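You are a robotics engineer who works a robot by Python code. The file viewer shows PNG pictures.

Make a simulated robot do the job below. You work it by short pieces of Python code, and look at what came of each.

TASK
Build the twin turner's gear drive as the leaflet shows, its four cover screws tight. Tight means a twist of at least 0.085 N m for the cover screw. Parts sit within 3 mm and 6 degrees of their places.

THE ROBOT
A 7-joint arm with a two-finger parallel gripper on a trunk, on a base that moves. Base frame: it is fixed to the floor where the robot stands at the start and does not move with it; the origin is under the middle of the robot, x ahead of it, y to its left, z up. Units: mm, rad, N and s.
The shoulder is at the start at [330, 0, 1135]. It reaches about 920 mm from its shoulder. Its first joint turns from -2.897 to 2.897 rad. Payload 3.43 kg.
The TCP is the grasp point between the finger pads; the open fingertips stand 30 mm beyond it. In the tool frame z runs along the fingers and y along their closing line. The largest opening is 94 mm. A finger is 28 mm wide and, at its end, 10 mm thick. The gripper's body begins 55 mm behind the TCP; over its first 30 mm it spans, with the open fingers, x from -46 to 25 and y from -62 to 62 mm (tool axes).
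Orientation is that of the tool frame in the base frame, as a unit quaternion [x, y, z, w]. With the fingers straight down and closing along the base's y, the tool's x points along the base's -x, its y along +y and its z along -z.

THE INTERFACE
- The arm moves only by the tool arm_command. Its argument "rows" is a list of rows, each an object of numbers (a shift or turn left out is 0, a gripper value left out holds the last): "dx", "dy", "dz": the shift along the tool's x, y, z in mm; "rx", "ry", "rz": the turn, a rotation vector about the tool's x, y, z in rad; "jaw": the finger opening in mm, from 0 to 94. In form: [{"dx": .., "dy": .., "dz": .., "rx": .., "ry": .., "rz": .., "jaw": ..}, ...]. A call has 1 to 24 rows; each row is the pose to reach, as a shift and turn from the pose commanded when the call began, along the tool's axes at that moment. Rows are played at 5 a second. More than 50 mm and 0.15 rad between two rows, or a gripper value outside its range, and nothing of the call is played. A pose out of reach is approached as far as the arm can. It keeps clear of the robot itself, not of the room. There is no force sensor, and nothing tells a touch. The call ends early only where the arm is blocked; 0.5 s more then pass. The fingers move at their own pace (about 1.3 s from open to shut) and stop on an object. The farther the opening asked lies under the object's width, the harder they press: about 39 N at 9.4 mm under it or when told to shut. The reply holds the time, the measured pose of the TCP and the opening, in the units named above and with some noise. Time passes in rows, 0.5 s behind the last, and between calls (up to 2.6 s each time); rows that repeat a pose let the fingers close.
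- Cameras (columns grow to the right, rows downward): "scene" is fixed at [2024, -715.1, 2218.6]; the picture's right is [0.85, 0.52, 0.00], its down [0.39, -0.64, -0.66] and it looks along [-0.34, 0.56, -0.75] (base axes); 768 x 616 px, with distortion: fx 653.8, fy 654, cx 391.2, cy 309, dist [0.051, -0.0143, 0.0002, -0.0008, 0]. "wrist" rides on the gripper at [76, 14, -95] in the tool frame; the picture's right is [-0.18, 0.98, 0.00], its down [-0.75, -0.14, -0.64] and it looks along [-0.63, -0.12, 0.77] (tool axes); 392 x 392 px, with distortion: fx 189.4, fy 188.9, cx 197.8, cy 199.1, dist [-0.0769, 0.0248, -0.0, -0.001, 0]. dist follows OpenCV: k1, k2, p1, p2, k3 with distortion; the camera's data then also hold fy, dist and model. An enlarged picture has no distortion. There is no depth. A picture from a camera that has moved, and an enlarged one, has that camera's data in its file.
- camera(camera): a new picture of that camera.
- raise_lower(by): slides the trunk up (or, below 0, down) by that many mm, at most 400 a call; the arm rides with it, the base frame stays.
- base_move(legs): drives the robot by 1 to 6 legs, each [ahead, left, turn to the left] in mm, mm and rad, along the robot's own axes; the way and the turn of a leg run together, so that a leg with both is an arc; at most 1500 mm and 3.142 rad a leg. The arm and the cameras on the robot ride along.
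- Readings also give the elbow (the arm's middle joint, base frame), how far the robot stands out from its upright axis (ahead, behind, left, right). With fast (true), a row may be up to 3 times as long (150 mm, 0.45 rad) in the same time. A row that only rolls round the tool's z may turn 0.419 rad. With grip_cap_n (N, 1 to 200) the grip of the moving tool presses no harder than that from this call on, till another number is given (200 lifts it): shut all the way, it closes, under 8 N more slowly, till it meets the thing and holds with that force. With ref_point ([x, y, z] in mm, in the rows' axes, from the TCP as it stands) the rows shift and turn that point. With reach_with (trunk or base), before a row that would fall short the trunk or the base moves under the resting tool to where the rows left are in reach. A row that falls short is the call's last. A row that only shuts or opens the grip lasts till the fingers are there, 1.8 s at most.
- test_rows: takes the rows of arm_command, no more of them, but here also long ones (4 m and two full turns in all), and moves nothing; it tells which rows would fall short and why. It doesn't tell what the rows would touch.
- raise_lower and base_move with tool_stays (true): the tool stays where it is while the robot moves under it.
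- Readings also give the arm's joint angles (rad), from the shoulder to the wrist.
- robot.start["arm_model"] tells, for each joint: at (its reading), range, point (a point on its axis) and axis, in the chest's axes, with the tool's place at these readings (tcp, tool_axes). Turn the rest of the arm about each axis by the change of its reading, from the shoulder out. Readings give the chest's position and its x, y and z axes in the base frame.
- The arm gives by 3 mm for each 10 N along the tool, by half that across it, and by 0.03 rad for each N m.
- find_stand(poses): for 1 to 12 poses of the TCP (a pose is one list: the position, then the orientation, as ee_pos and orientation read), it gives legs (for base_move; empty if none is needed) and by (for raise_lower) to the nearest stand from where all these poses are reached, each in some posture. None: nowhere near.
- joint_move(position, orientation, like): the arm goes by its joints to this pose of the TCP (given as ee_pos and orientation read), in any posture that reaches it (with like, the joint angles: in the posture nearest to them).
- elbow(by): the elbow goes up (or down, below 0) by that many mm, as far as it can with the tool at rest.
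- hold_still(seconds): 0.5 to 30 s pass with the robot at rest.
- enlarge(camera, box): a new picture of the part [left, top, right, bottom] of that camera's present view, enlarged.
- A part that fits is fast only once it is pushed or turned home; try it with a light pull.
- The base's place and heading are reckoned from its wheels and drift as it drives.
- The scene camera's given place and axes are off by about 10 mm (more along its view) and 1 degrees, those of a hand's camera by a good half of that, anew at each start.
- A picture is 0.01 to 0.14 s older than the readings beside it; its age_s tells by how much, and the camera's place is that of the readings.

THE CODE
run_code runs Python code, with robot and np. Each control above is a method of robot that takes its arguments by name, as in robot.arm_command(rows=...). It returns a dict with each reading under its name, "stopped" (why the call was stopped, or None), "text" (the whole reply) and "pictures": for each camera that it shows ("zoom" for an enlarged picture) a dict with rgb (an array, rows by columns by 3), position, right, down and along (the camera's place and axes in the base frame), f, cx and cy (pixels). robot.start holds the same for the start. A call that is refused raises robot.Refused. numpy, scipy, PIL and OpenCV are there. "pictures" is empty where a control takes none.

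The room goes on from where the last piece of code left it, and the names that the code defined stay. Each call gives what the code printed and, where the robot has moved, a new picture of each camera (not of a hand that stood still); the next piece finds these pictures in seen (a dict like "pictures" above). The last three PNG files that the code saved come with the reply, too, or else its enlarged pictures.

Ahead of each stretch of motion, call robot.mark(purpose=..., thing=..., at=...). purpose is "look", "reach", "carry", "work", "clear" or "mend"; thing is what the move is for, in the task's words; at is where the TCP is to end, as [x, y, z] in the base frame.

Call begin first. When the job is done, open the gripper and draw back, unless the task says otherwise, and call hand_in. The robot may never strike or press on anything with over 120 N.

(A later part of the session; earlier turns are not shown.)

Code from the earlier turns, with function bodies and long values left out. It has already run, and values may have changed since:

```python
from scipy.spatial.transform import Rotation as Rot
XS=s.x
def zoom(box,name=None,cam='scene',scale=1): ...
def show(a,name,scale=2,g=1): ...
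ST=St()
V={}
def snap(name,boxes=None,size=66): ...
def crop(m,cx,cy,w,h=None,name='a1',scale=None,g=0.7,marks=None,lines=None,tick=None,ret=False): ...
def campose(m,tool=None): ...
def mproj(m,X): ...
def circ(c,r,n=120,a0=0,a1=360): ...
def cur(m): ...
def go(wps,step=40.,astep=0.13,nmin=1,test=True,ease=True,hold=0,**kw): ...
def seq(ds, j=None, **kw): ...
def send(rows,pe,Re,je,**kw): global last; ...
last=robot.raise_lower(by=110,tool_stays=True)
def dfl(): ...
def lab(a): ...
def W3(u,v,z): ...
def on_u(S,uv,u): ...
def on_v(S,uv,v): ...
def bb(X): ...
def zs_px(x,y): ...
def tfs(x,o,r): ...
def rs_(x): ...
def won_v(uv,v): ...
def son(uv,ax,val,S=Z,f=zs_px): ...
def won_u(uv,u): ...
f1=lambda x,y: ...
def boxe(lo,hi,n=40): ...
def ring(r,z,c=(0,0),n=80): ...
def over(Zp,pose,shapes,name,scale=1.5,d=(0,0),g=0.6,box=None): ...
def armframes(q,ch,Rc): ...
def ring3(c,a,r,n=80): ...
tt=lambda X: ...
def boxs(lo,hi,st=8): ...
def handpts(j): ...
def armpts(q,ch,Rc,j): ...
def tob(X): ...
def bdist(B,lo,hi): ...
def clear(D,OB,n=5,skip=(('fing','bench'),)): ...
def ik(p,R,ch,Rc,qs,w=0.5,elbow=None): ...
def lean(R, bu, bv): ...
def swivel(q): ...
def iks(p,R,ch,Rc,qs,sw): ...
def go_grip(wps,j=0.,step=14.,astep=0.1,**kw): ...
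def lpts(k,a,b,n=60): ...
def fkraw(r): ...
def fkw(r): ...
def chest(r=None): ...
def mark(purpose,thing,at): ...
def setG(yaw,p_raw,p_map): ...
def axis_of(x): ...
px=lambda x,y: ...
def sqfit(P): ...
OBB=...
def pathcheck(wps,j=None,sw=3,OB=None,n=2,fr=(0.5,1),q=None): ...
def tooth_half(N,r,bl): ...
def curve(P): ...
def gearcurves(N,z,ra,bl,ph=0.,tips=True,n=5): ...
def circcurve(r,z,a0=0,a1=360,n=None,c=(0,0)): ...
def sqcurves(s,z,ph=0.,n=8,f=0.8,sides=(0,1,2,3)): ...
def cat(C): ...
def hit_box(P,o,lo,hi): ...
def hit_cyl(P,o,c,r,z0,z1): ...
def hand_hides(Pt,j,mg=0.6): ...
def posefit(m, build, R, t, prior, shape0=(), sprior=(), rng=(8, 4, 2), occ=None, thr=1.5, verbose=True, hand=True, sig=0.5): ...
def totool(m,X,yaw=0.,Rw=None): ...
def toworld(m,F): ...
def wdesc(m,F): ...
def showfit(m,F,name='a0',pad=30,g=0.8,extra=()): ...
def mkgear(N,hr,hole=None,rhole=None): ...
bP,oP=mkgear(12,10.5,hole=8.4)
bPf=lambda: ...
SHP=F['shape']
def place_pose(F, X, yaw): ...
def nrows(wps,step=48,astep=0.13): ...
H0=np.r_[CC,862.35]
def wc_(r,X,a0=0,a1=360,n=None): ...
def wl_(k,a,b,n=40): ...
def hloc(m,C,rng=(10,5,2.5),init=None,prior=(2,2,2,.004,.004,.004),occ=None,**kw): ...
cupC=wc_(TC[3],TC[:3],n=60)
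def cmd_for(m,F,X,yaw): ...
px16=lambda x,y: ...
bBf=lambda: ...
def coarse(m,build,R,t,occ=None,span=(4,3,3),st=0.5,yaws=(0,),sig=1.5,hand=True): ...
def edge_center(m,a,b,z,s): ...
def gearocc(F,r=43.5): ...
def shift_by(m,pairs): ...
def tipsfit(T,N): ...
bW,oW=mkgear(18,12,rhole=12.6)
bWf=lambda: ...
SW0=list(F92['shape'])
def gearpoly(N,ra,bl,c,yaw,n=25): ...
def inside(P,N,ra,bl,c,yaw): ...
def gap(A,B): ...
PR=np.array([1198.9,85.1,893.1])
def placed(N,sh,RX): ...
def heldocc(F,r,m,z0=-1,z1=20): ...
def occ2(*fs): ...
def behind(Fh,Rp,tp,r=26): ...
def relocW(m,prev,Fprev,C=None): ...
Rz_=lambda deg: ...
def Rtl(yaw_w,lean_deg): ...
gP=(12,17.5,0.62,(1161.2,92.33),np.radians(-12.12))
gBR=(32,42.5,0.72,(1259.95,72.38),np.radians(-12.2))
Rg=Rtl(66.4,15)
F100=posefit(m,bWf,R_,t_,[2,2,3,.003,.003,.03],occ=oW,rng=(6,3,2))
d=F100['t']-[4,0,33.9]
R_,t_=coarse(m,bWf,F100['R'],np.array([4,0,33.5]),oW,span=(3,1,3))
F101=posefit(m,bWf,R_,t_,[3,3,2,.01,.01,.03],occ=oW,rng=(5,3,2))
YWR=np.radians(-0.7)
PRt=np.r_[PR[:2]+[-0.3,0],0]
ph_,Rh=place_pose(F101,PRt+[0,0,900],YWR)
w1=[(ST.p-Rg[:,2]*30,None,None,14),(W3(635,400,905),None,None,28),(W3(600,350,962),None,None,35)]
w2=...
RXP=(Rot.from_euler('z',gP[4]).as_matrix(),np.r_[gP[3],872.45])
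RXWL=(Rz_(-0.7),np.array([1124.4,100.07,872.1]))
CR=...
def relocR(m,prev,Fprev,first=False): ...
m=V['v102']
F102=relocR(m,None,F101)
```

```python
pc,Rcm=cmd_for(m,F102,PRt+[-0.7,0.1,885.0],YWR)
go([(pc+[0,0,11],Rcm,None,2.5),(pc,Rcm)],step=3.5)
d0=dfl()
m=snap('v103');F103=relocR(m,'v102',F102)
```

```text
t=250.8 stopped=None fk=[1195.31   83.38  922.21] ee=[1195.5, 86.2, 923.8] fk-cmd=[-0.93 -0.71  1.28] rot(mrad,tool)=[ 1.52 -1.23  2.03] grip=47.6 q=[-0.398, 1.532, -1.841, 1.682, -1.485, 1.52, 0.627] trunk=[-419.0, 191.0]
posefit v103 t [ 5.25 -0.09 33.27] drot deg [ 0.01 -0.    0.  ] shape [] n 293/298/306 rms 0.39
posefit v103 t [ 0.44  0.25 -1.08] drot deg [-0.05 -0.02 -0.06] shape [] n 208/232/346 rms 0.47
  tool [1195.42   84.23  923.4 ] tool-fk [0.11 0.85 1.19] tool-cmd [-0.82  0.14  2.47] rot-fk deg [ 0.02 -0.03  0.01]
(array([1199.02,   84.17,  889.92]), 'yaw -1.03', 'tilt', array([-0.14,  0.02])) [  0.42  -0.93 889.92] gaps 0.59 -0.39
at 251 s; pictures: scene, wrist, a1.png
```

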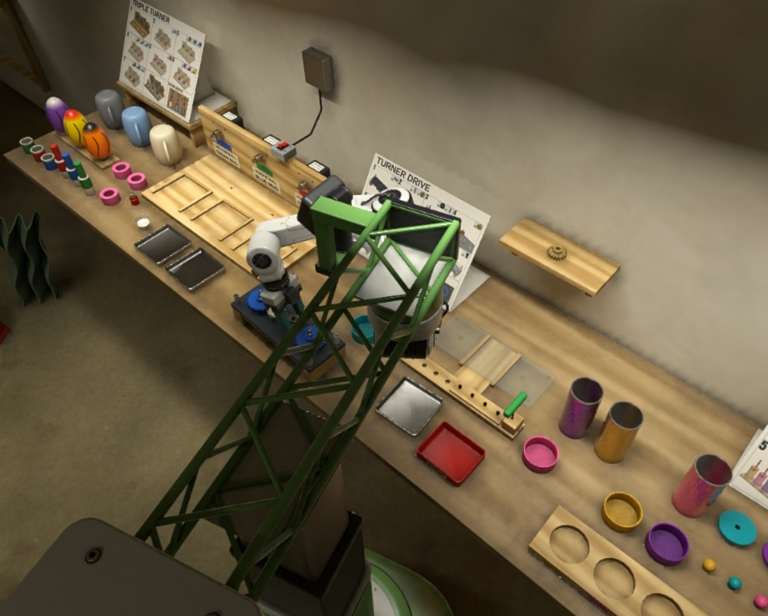

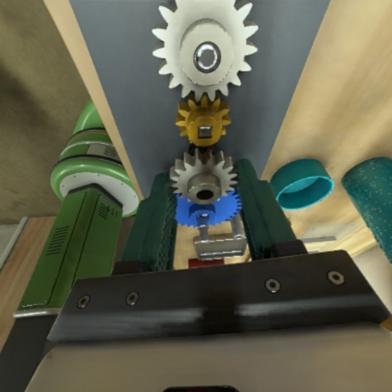

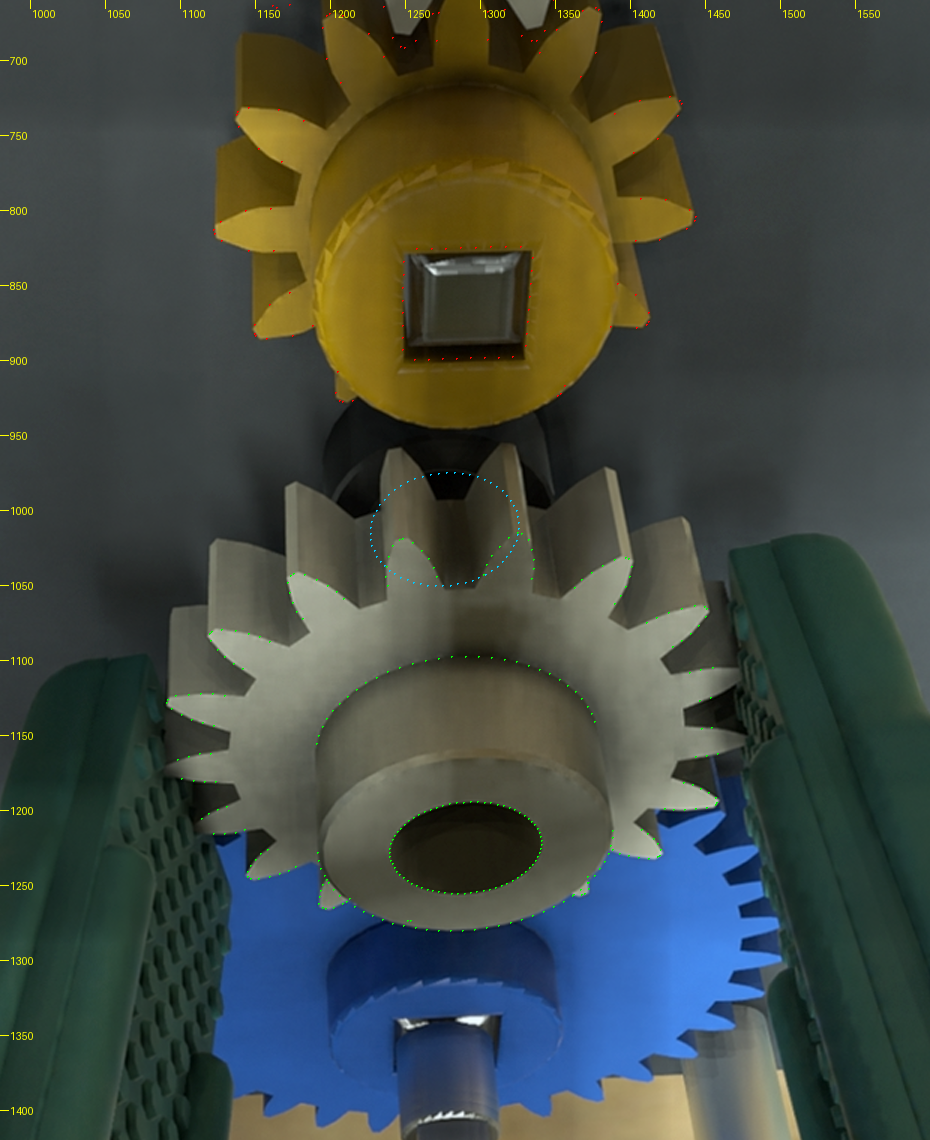

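```python
p1=ST.p+[-0.2,1.0,0];R1=Rz_(0.2)@ST.R
go([(p1+[0,-0.5,2.5],R1,None,2.6),(p1+[0,0,2.5],R1,None,0.6),(p1+[0,0,-0.5],R1,None,1.5)],ease=False)
m=snap('v104');F104=relocR(m,'v103',F103)
```

```text
t=251.8 stopped=None fk=[1195.81   84.18  918.98] ee=[1195.7, 87.4, 919.7] fk-cmd=[-0.22 -0.91 -1.46] rot(mrad,tool)=[3.96 4.58 3.32] grip=47.6 q=[-0.393, 1.529, -1.845, 1.686, -1.492, 1.511, 0.625] trunk=[-419.0, 191.0]
posefit v104 t [ 5.26 -0.09 33.25] drot deg [-0.   -0.02  0.  ] shape [] n 293/297/306 rms 0.40
posefit v104 t [-0.39 -0.09  1.18] drot deg [-0.01  0.01  0.06] shape [] n 206/228/345 rms 0.46
  tool [1195.99   85.12  920.37] tool-fk [0.18 0.94 1.39] tool-cmd [-0.05  0.03 -0.07] rot-fk deg [ 0.04 -0.04 -0.05]
(array([1199.38,   85.  ,  886.88]), 'yaw -1.00', 'tilt', array([0.17, 0.11])) [  0.78  -0.1  886.88] gaps 0.75 0.42
at 252 s; pictures: scene, wrist, a1.png
```

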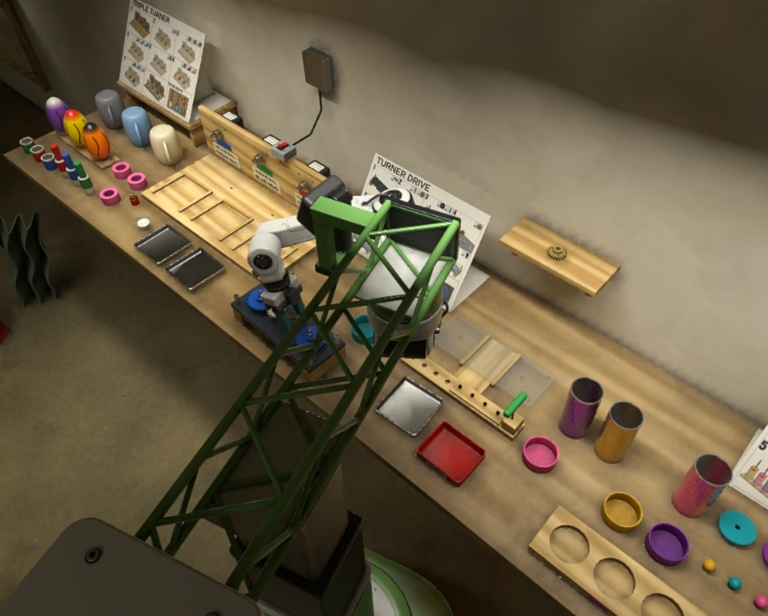

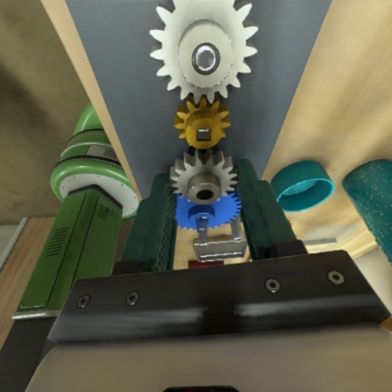

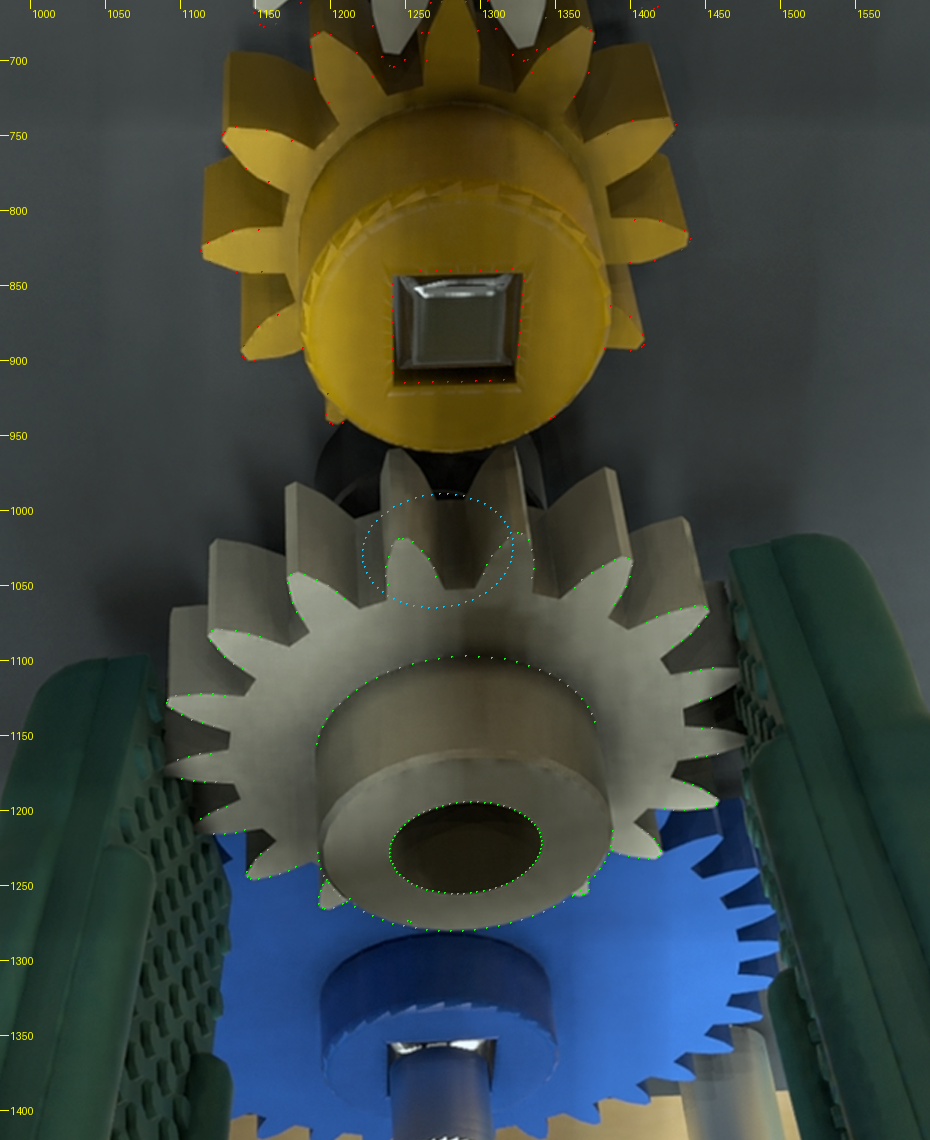

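```python
d0=dfl()
go((ST.p+[-0.3,0,-8],None),step=2)
m=snap('v105');F105=relocR(m,'v104',F104);z_=toworld(m,F105)[1][2]
if z_<880.3:
    go((ST.p+[0,0,872.3-1.5-z_],None),step=3)
    m=snap('v106');F106=relocR(m,'v105',F105)
```

```text
t=253.5 stopped=None fk=[1194.78   84.92  911.93] ee=[1194.2, 87.8, 912.5] fk-cmd=[-0.96 -0.17 -0.51] rot(mrad,tool)=[1.93 3.63 4.79] grip=47.6 q=[-0.398, 1.52, -1.855, 1.674, -1.501, 1.504, 0.621] trunk=[-419.0, 191.0]
posefit v105 t [ 5.25 -0.09 33.25] drot deg [-0.02 -0.04 -0.01] shape [] n 297/299/306 rms 0.43
posefit v105 t [-0.08 -0.02  0.57] drot deg [ 0.07  0.07 -0.04] shape [] n 201/218/340 rms 0.46
  tool [1194.98   85.37  912.88] tool-fk [0.2  0.46 0.96] tool-cmd [-0.76  0.29  0.45] rot-fk deg [-0.03 -0.1  -0.01]
(array([1198.45,   85.29,  879.39]), 'yaw -1.02', 'tilt', array([0.01, 0.07])) [ -0.15   0.19 879.39] gaps 0.26 0.66
 t=254.7 stopped=None fk=[1194.96   84.6   904.05] ee=[1195.1, 88.1, 904.3] fk-cmd=[-0.78 -0.49  0.21] rot(mrad,tool)=[ 6.69 -0.26  3.86] grip=47.6 q=[-0.4, 1.506, -1.864, 1.663, -1.508, 1.497, 0.614] trunk=[-419.0, 191.0]
posefit v106 t [ 5.2  -0.11 33.34] drot deg [-0.04 -0.05 -0.01] shape [] n 280/284/306 rms 0.44
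posefit v106 t [ 0.37  0.26 -0.9 ] drot deg [-0.08 -0.04 -0.05] shape [] n 207/229/341 rms 0.52
  tool [1195.01   85.3   905.07] tool-fk [0.05 0.7  1.02] tool-cmd [-0.73  0.22  1.23] rot-fk deg [ 0.05 -0.06  0.04]
(array([1198.66,   85.09,  871.53]), 'yaw -1.01', 'tilt', array([-0.21,  0.32])) [  0.06  -0.01 871.53] gaps 0.5 0.6
at 255 s; pictures: scene, wrist, a1.png
```

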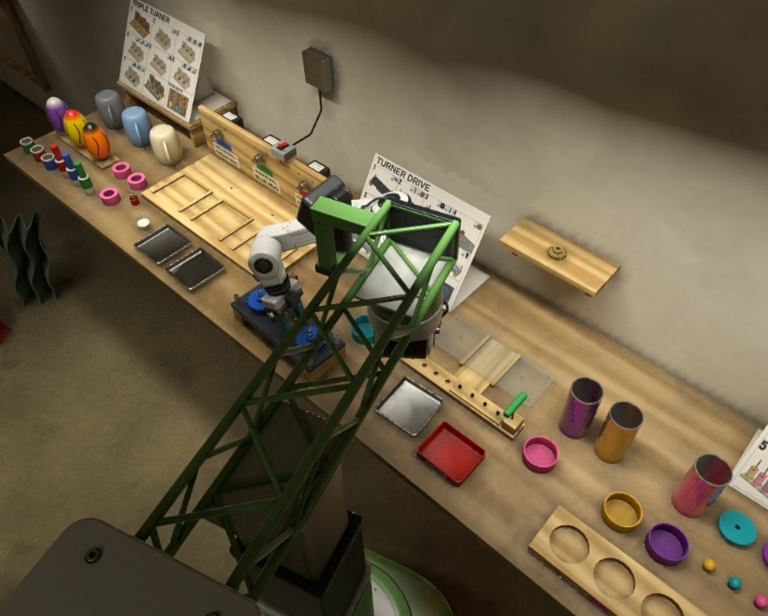

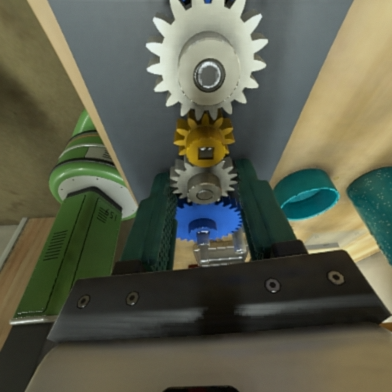

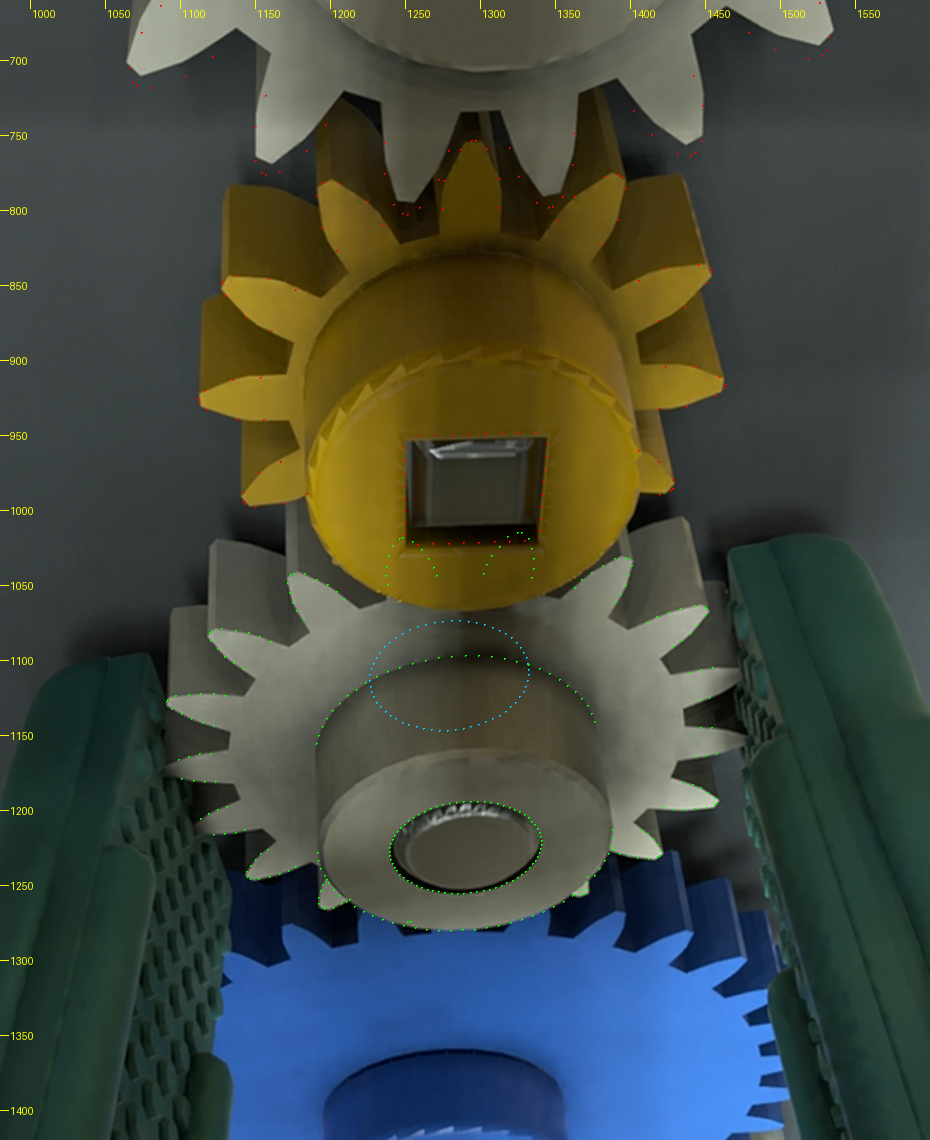

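```python
mark('clear','white idler gear',ST.p+[0,0,62])
dt=ST.R.T@[0,0,1.0]
send([dict(dx=dt[0],dy=dt[1],dz=dt[2],jaw=62.)],ST.p+[0,0,1.0],ST.R,62.)
go([(ST.p+[0,0,14],None,None,14),(ST.p+[0,0,62],None,None,28)],ease=False)
m=snap('v107');show(m['rgb'][0:1700,600:2300],'a0',0.65,0.7)
show(V['v47']['rgb'],'a1',0.55,0.7);show(V['v22']['rgb'],'a2',0.55,0.7)
```

```text
t=255.5 stopped=None fk=[1194.17   86.57  903.95] ee=[1193.0, 88.7, 904.1] fk-cmd=[-1.57  1.48 -0.89] rot(mrad,tool)=[-1.81  2.77  2.52] grip=62.7 q=[-0.401, 1.51, -1.866, 1.663, -1.513, 1.497, 0.613] trunk=[-419.0, 191.0]
 t=256.6 stopped=None fk=[1194.8    86.73  966.36] ee=[1194.7, 89.6, 965.6] fk-cmd=[-0.93  1.65 -0.48] rot(mrad,tool)=[0.49 4.66 1.31] grip=62.7 q=[-0.38, 1.6, -1.785, 1.714, -1.422, 1.564, 0.627] trunk=[-419.0, 191.0]
at 257 s; pictures: scene, wrist, a0.png, a1.png, a2.png
```

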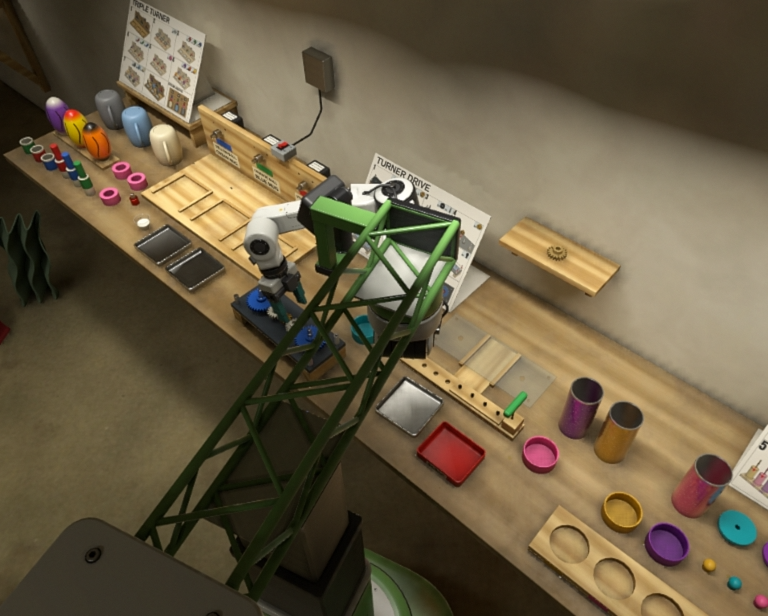

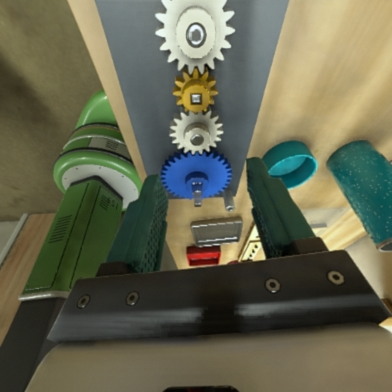

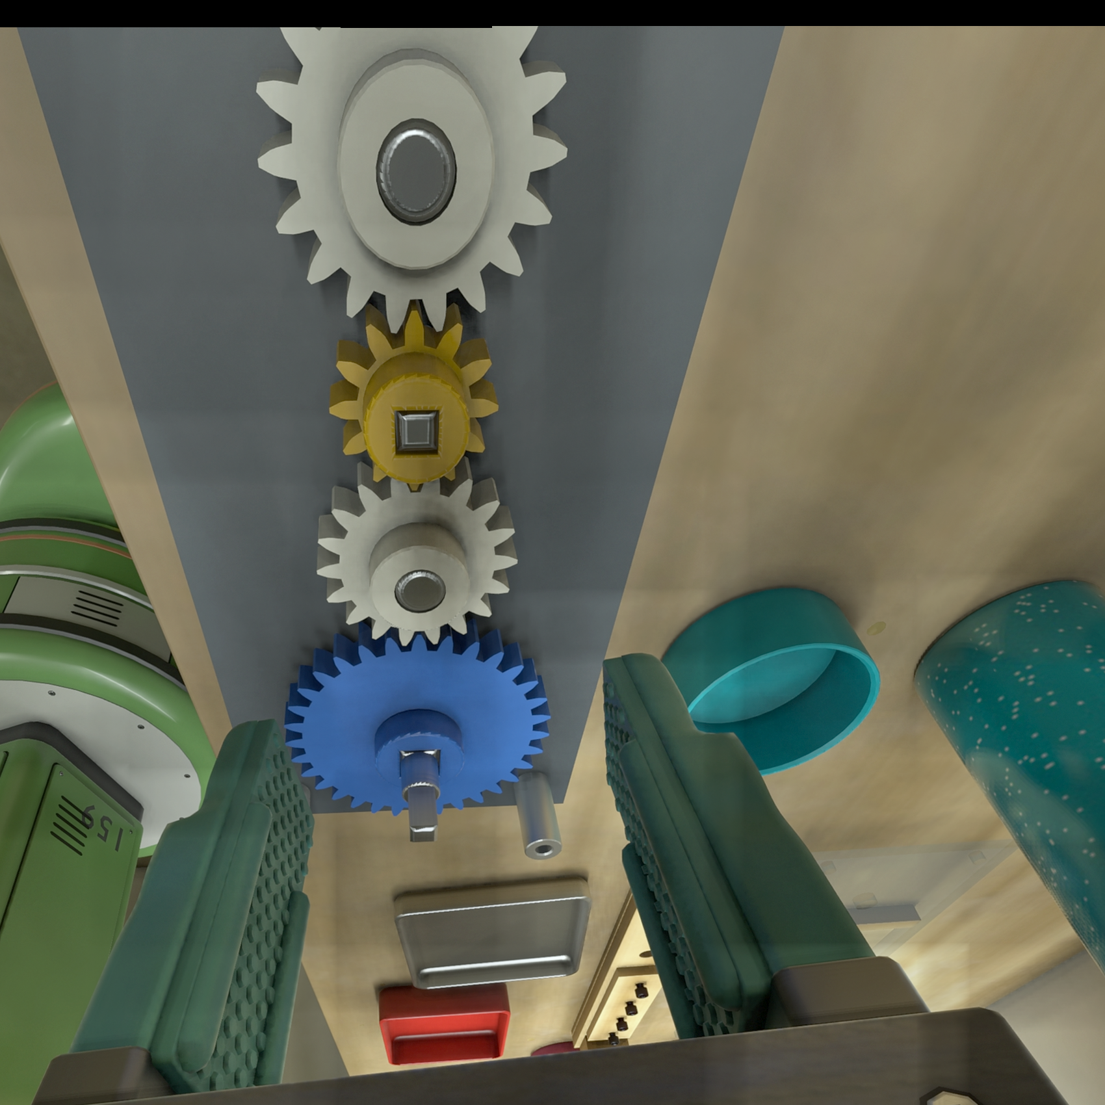

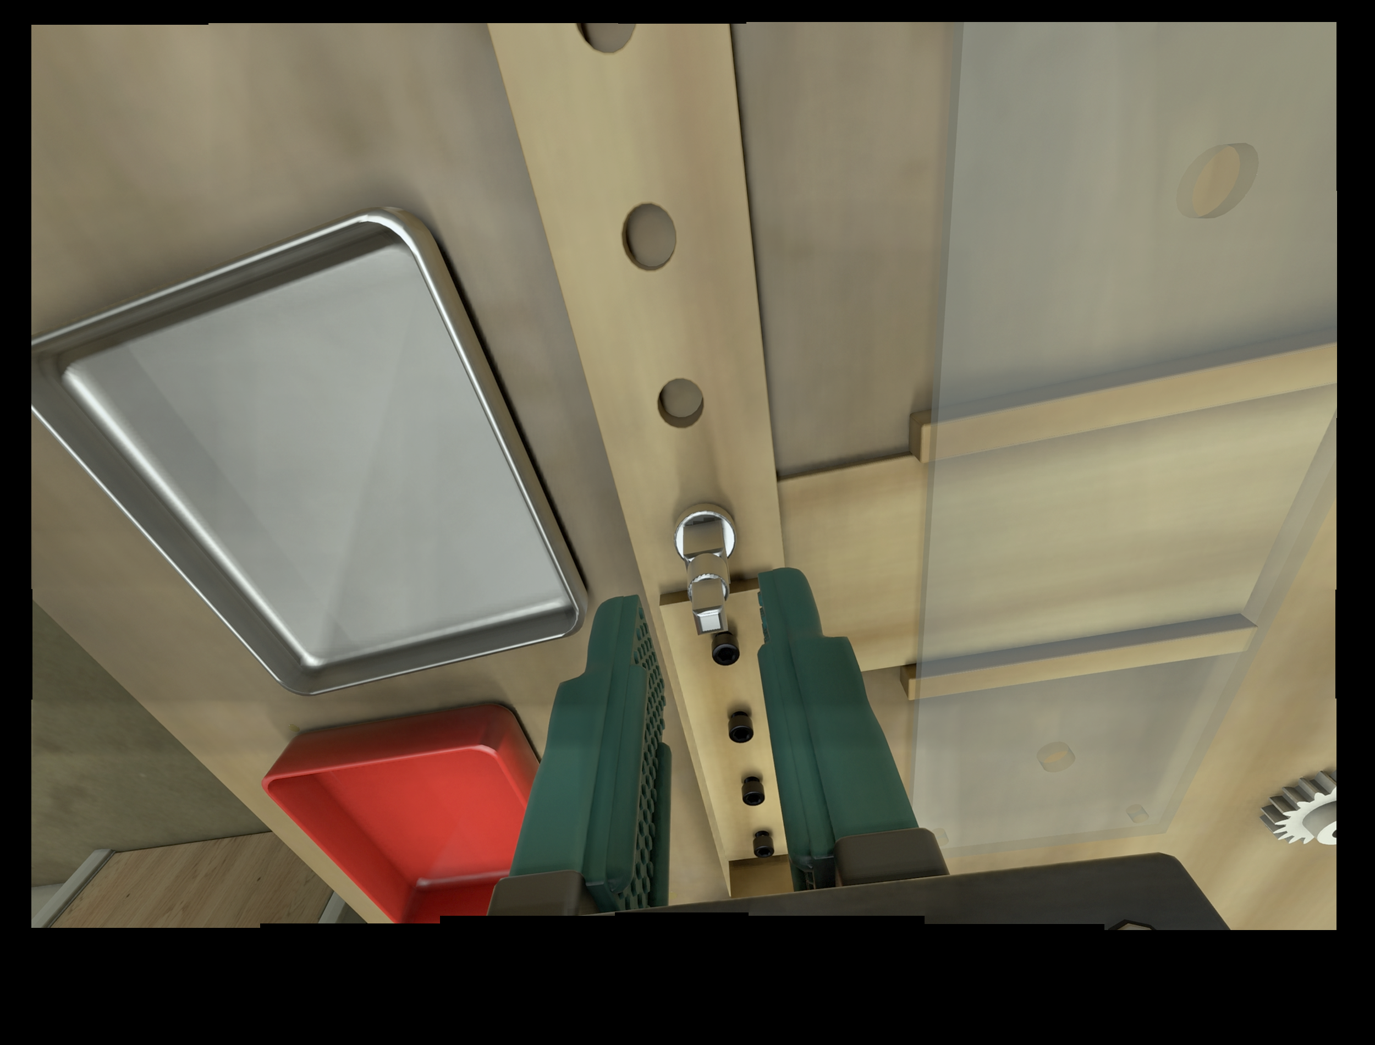

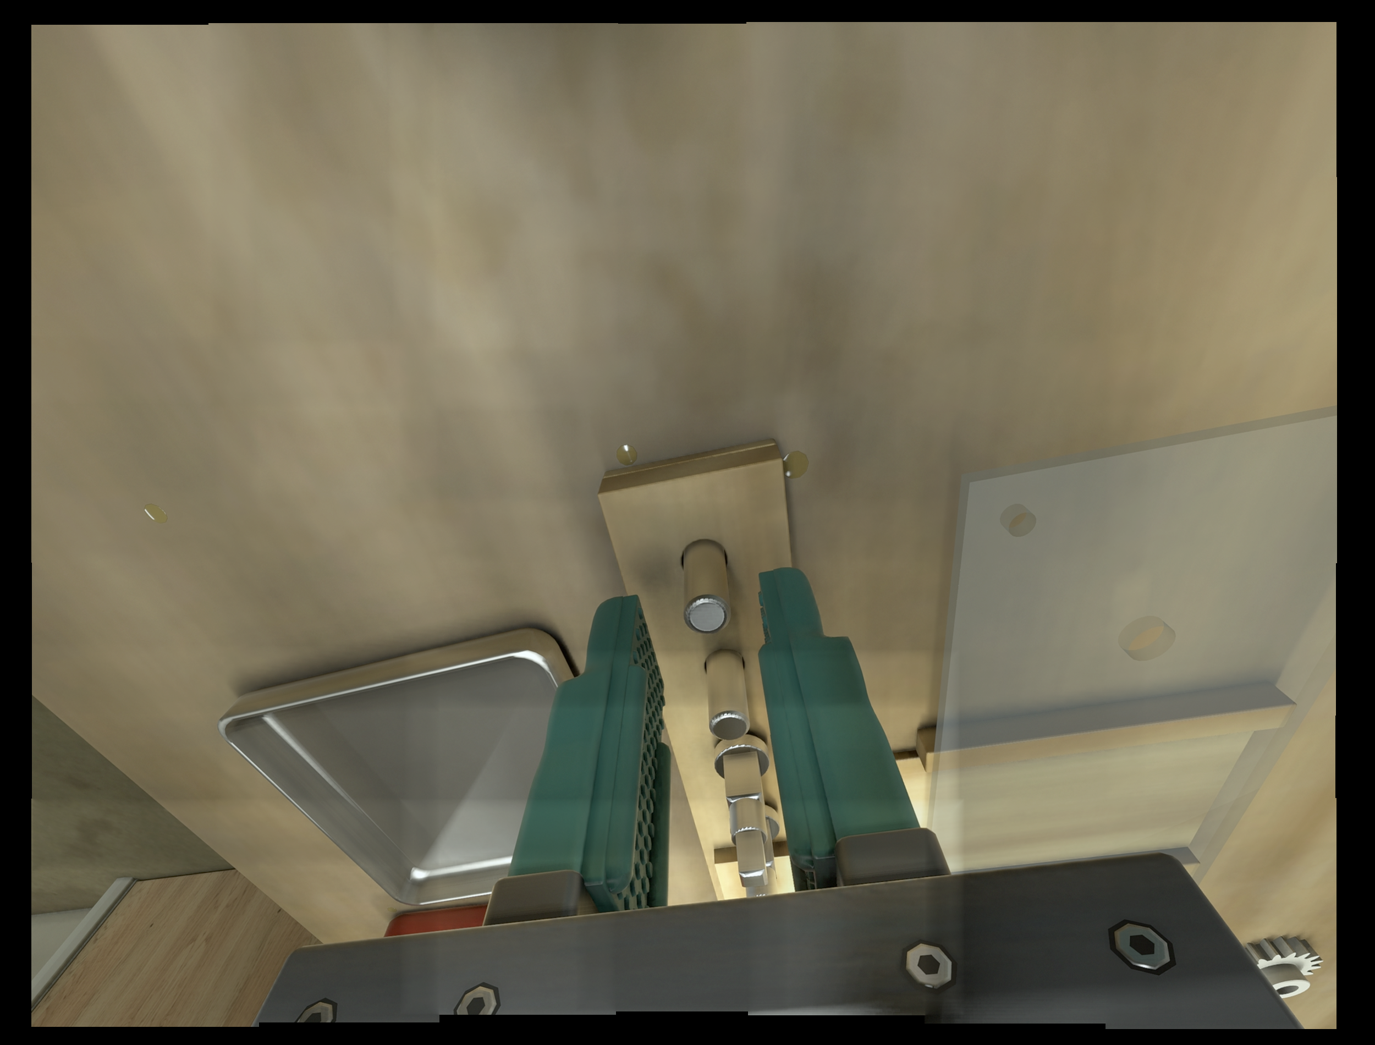

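```python
import inspect
names=['zoom','show','crop','sheet','snap','mproj','mray','monz','rel','cur','tri','circ','fitcirc','lineedges','posefit','coarse','totool','toworld','wdesc','showfit','curve','circcurve','hloc','place_pose','cmd_for','aim','Rb','Rdown','Rtl','lean','tilt','Rz_','go','go_grip','seq','send','grip','jaw','dfl','hold','trial','pathcheck','iks','armpts','clear','swivel','leg_to','mark','sc','onz','on_u','on_v','vheight','b2w','w2b','W3','bb','setG','fkw','fkraw','chest','new_stand','nrows']
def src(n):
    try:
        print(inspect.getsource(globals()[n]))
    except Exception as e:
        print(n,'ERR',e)
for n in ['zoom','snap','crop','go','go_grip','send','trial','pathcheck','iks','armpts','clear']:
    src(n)
r=robot.camera(camera='scene')
show(r['pictures']['scene']['rgb'],'a0',2)
```

```text
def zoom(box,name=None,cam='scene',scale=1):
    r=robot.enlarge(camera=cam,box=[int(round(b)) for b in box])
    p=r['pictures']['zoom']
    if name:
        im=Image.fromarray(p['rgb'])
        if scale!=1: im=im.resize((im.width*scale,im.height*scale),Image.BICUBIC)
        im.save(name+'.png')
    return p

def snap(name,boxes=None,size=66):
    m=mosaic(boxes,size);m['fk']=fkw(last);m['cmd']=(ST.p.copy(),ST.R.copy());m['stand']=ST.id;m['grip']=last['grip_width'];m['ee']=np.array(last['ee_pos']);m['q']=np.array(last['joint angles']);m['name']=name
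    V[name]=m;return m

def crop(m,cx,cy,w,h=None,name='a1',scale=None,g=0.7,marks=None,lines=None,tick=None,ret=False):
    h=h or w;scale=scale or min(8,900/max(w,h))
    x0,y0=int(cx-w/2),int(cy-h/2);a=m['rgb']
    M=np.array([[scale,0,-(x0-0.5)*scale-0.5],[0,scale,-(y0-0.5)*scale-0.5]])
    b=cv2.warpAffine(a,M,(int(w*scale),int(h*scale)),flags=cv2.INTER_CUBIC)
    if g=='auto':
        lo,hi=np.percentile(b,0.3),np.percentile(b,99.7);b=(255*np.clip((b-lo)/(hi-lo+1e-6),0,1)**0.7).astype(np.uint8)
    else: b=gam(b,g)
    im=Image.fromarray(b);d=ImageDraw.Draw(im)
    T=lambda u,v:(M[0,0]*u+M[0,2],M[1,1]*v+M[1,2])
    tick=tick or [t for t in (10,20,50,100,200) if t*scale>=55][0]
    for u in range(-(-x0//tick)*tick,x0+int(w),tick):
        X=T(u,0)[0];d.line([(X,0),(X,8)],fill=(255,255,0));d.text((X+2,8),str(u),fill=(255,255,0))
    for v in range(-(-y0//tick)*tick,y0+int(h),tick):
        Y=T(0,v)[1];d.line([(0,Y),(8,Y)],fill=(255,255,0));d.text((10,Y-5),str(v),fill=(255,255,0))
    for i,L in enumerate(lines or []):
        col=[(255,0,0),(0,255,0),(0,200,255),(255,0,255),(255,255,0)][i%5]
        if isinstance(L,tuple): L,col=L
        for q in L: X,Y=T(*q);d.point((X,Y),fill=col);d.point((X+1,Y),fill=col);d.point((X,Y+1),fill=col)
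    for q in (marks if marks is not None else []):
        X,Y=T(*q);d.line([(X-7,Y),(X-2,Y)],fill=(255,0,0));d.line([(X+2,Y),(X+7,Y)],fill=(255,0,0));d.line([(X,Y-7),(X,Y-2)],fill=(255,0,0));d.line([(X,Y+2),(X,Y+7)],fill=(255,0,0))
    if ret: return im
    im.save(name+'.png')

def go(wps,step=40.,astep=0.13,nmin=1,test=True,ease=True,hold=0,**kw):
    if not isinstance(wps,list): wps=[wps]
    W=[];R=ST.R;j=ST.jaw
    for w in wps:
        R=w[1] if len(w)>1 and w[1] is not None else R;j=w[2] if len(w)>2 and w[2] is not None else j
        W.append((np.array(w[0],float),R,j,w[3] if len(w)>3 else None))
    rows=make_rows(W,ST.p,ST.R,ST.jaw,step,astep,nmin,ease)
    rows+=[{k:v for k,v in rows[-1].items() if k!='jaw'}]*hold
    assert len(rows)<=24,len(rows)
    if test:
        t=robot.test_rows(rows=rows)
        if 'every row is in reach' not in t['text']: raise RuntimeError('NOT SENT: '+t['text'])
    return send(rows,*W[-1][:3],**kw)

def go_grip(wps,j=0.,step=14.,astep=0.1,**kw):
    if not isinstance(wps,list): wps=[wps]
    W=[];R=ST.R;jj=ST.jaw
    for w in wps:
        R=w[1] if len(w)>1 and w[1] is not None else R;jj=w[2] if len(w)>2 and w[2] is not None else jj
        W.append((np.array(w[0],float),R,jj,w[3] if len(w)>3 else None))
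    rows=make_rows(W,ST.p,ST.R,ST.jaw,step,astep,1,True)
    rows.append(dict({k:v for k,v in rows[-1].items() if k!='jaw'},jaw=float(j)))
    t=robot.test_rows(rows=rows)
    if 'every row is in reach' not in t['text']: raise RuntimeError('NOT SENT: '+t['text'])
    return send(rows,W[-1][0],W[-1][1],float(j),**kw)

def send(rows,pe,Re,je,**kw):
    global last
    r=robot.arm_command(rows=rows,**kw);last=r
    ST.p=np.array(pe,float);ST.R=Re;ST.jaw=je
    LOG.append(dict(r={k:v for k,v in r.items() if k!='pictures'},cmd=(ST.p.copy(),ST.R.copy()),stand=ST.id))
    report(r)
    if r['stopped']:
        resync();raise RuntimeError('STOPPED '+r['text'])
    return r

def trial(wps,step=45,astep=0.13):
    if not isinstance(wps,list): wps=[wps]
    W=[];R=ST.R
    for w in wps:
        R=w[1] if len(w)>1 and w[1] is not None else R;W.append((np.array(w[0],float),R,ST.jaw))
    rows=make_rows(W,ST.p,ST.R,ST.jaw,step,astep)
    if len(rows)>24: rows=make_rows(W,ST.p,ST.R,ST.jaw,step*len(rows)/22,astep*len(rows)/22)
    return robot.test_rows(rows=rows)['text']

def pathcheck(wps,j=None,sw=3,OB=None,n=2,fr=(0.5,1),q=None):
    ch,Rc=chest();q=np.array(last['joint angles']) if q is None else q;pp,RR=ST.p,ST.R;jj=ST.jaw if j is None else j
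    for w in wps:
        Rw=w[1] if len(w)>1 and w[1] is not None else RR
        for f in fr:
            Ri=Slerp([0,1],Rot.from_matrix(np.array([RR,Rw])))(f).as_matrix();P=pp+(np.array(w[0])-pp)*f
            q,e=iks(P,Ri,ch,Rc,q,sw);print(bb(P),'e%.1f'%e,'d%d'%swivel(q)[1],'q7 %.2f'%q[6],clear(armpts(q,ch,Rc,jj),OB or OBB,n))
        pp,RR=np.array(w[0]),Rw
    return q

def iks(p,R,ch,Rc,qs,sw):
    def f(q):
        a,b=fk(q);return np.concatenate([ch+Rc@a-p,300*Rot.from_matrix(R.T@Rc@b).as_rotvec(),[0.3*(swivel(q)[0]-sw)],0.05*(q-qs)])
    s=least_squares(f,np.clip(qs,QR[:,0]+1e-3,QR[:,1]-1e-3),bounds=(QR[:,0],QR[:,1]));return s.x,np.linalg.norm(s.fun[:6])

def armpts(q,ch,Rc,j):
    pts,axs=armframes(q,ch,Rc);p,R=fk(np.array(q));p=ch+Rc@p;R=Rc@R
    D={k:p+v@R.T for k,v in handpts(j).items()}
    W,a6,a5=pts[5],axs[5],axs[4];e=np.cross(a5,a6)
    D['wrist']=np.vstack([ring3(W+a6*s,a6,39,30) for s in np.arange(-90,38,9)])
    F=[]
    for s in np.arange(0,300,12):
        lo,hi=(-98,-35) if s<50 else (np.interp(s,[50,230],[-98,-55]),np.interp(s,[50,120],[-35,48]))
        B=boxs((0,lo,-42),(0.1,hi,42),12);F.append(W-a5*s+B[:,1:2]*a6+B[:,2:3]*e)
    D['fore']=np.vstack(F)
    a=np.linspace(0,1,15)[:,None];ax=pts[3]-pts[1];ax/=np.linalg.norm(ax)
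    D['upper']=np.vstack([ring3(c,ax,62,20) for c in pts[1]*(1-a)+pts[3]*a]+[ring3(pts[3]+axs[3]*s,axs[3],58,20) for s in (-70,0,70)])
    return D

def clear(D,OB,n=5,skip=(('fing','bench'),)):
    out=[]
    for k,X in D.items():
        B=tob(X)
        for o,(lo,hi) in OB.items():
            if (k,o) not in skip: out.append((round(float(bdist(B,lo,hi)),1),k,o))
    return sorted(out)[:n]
at 257 s; pictures: a0.png
```

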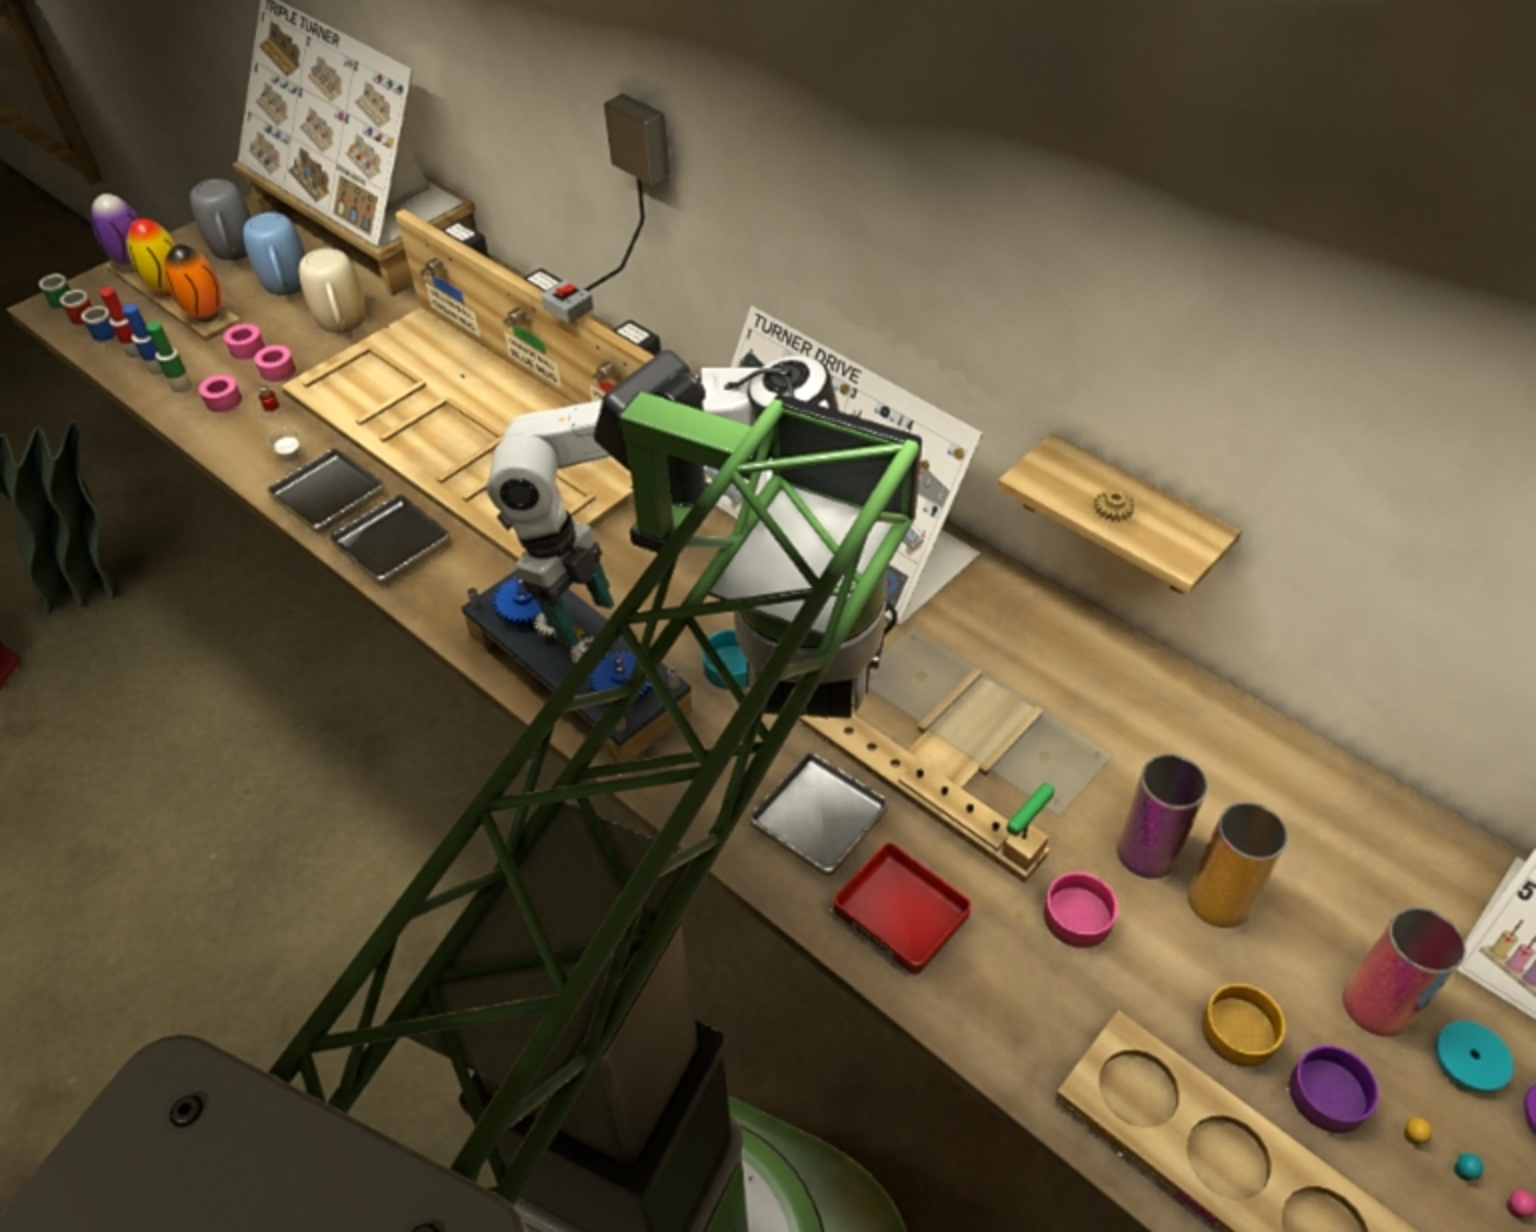

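```python
zc=zoom([425,305,565,445],'a0')
zc2=zoom([430,305,510,385],'a1')
zc3=zoom([480,340,560,420],'a2')
print(zc['rgb'].shape)
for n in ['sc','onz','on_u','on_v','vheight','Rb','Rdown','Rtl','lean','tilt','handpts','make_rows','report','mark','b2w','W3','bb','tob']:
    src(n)
print(OBB)
print(XS)
```

```text
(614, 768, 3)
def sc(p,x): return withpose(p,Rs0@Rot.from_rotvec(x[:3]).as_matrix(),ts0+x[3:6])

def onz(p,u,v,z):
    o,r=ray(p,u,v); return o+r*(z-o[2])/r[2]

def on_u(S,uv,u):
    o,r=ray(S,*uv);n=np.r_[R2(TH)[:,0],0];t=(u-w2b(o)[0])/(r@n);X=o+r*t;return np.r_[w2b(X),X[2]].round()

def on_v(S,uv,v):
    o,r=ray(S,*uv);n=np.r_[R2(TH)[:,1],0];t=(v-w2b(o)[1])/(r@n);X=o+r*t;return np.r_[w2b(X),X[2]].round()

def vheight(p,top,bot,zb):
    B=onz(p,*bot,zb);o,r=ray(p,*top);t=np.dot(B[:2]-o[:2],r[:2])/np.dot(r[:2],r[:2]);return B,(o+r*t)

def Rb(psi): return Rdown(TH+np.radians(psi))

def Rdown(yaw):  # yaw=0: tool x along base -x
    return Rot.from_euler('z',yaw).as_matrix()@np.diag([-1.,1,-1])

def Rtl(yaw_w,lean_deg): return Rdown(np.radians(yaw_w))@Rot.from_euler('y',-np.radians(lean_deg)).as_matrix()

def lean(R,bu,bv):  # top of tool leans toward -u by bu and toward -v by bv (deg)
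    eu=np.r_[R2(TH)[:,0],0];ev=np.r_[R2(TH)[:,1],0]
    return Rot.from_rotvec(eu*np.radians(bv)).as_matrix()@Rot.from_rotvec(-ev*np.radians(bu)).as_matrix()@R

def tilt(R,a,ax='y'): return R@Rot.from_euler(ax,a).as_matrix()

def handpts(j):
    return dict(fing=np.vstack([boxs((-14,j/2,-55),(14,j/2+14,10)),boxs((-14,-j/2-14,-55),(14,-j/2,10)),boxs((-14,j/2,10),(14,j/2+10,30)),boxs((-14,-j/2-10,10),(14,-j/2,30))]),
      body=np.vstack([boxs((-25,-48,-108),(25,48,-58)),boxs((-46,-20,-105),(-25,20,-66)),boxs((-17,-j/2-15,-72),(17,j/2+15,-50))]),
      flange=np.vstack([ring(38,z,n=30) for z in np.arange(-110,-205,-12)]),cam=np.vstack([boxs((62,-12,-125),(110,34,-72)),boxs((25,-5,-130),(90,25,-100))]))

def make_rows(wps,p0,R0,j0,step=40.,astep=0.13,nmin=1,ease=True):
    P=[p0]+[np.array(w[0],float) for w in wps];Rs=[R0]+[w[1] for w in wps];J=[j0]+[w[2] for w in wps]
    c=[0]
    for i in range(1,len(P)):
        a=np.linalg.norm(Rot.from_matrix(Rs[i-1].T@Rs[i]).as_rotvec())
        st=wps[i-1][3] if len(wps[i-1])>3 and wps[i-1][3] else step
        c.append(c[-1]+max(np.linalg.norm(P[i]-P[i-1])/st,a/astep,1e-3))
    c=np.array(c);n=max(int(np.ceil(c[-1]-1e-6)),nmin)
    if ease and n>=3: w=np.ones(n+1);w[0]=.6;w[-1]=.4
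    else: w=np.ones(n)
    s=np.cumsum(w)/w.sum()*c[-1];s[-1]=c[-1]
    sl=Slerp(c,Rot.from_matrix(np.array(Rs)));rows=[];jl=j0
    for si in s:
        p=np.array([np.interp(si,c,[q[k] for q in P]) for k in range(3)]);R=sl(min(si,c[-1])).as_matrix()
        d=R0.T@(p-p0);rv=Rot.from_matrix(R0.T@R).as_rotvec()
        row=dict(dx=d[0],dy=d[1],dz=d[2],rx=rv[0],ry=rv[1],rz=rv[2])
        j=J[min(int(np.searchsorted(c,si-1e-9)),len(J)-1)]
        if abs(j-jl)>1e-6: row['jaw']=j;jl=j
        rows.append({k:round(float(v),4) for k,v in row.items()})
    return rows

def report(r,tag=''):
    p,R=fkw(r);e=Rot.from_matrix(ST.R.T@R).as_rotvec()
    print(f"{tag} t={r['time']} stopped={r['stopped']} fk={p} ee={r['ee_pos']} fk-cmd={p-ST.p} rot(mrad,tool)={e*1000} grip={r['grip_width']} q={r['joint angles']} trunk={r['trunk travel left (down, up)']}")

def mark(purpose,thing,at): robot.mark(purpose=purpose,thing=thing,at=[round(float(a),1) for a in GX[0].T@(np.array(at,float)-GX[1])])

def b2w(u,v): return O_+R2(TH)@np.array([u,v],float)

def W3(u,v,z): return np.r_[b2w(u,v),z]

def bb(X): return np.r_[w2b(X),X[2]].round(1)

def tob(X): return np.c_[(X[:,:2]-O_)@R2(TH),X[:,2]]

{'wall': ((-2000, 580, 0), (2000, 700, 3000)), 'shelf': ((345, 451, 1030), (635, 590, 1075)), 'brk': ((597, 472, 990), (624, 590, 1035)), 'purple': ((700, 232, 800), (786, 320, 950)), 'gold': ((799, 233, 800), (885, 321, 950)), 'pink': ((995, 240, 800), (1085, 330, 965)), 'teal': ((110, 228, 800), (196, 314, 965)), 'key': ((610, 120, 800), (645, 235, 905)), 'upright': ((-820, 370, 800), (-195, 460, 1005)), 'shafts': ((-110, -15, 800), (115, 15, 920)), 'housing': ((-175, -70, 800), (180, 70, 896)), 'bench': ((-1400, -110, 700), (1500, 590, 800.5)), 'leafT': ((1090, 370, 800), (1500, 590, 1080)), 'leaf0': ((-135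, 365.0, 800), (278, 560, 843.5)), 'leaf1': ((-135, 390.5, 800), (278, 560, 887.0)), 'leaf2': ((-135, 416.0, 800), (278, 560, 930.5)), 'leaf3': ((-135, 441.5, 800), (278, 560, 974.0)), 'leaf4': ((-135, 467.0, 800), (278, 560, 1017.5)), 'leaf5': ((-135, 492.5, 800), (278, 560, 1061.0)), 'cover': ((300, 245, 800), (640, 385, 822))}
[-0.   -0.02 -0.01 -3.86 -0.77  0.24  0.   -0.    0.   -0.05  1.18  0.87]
at 257 s; pictures: a0.png, a1.png, a2.png
```

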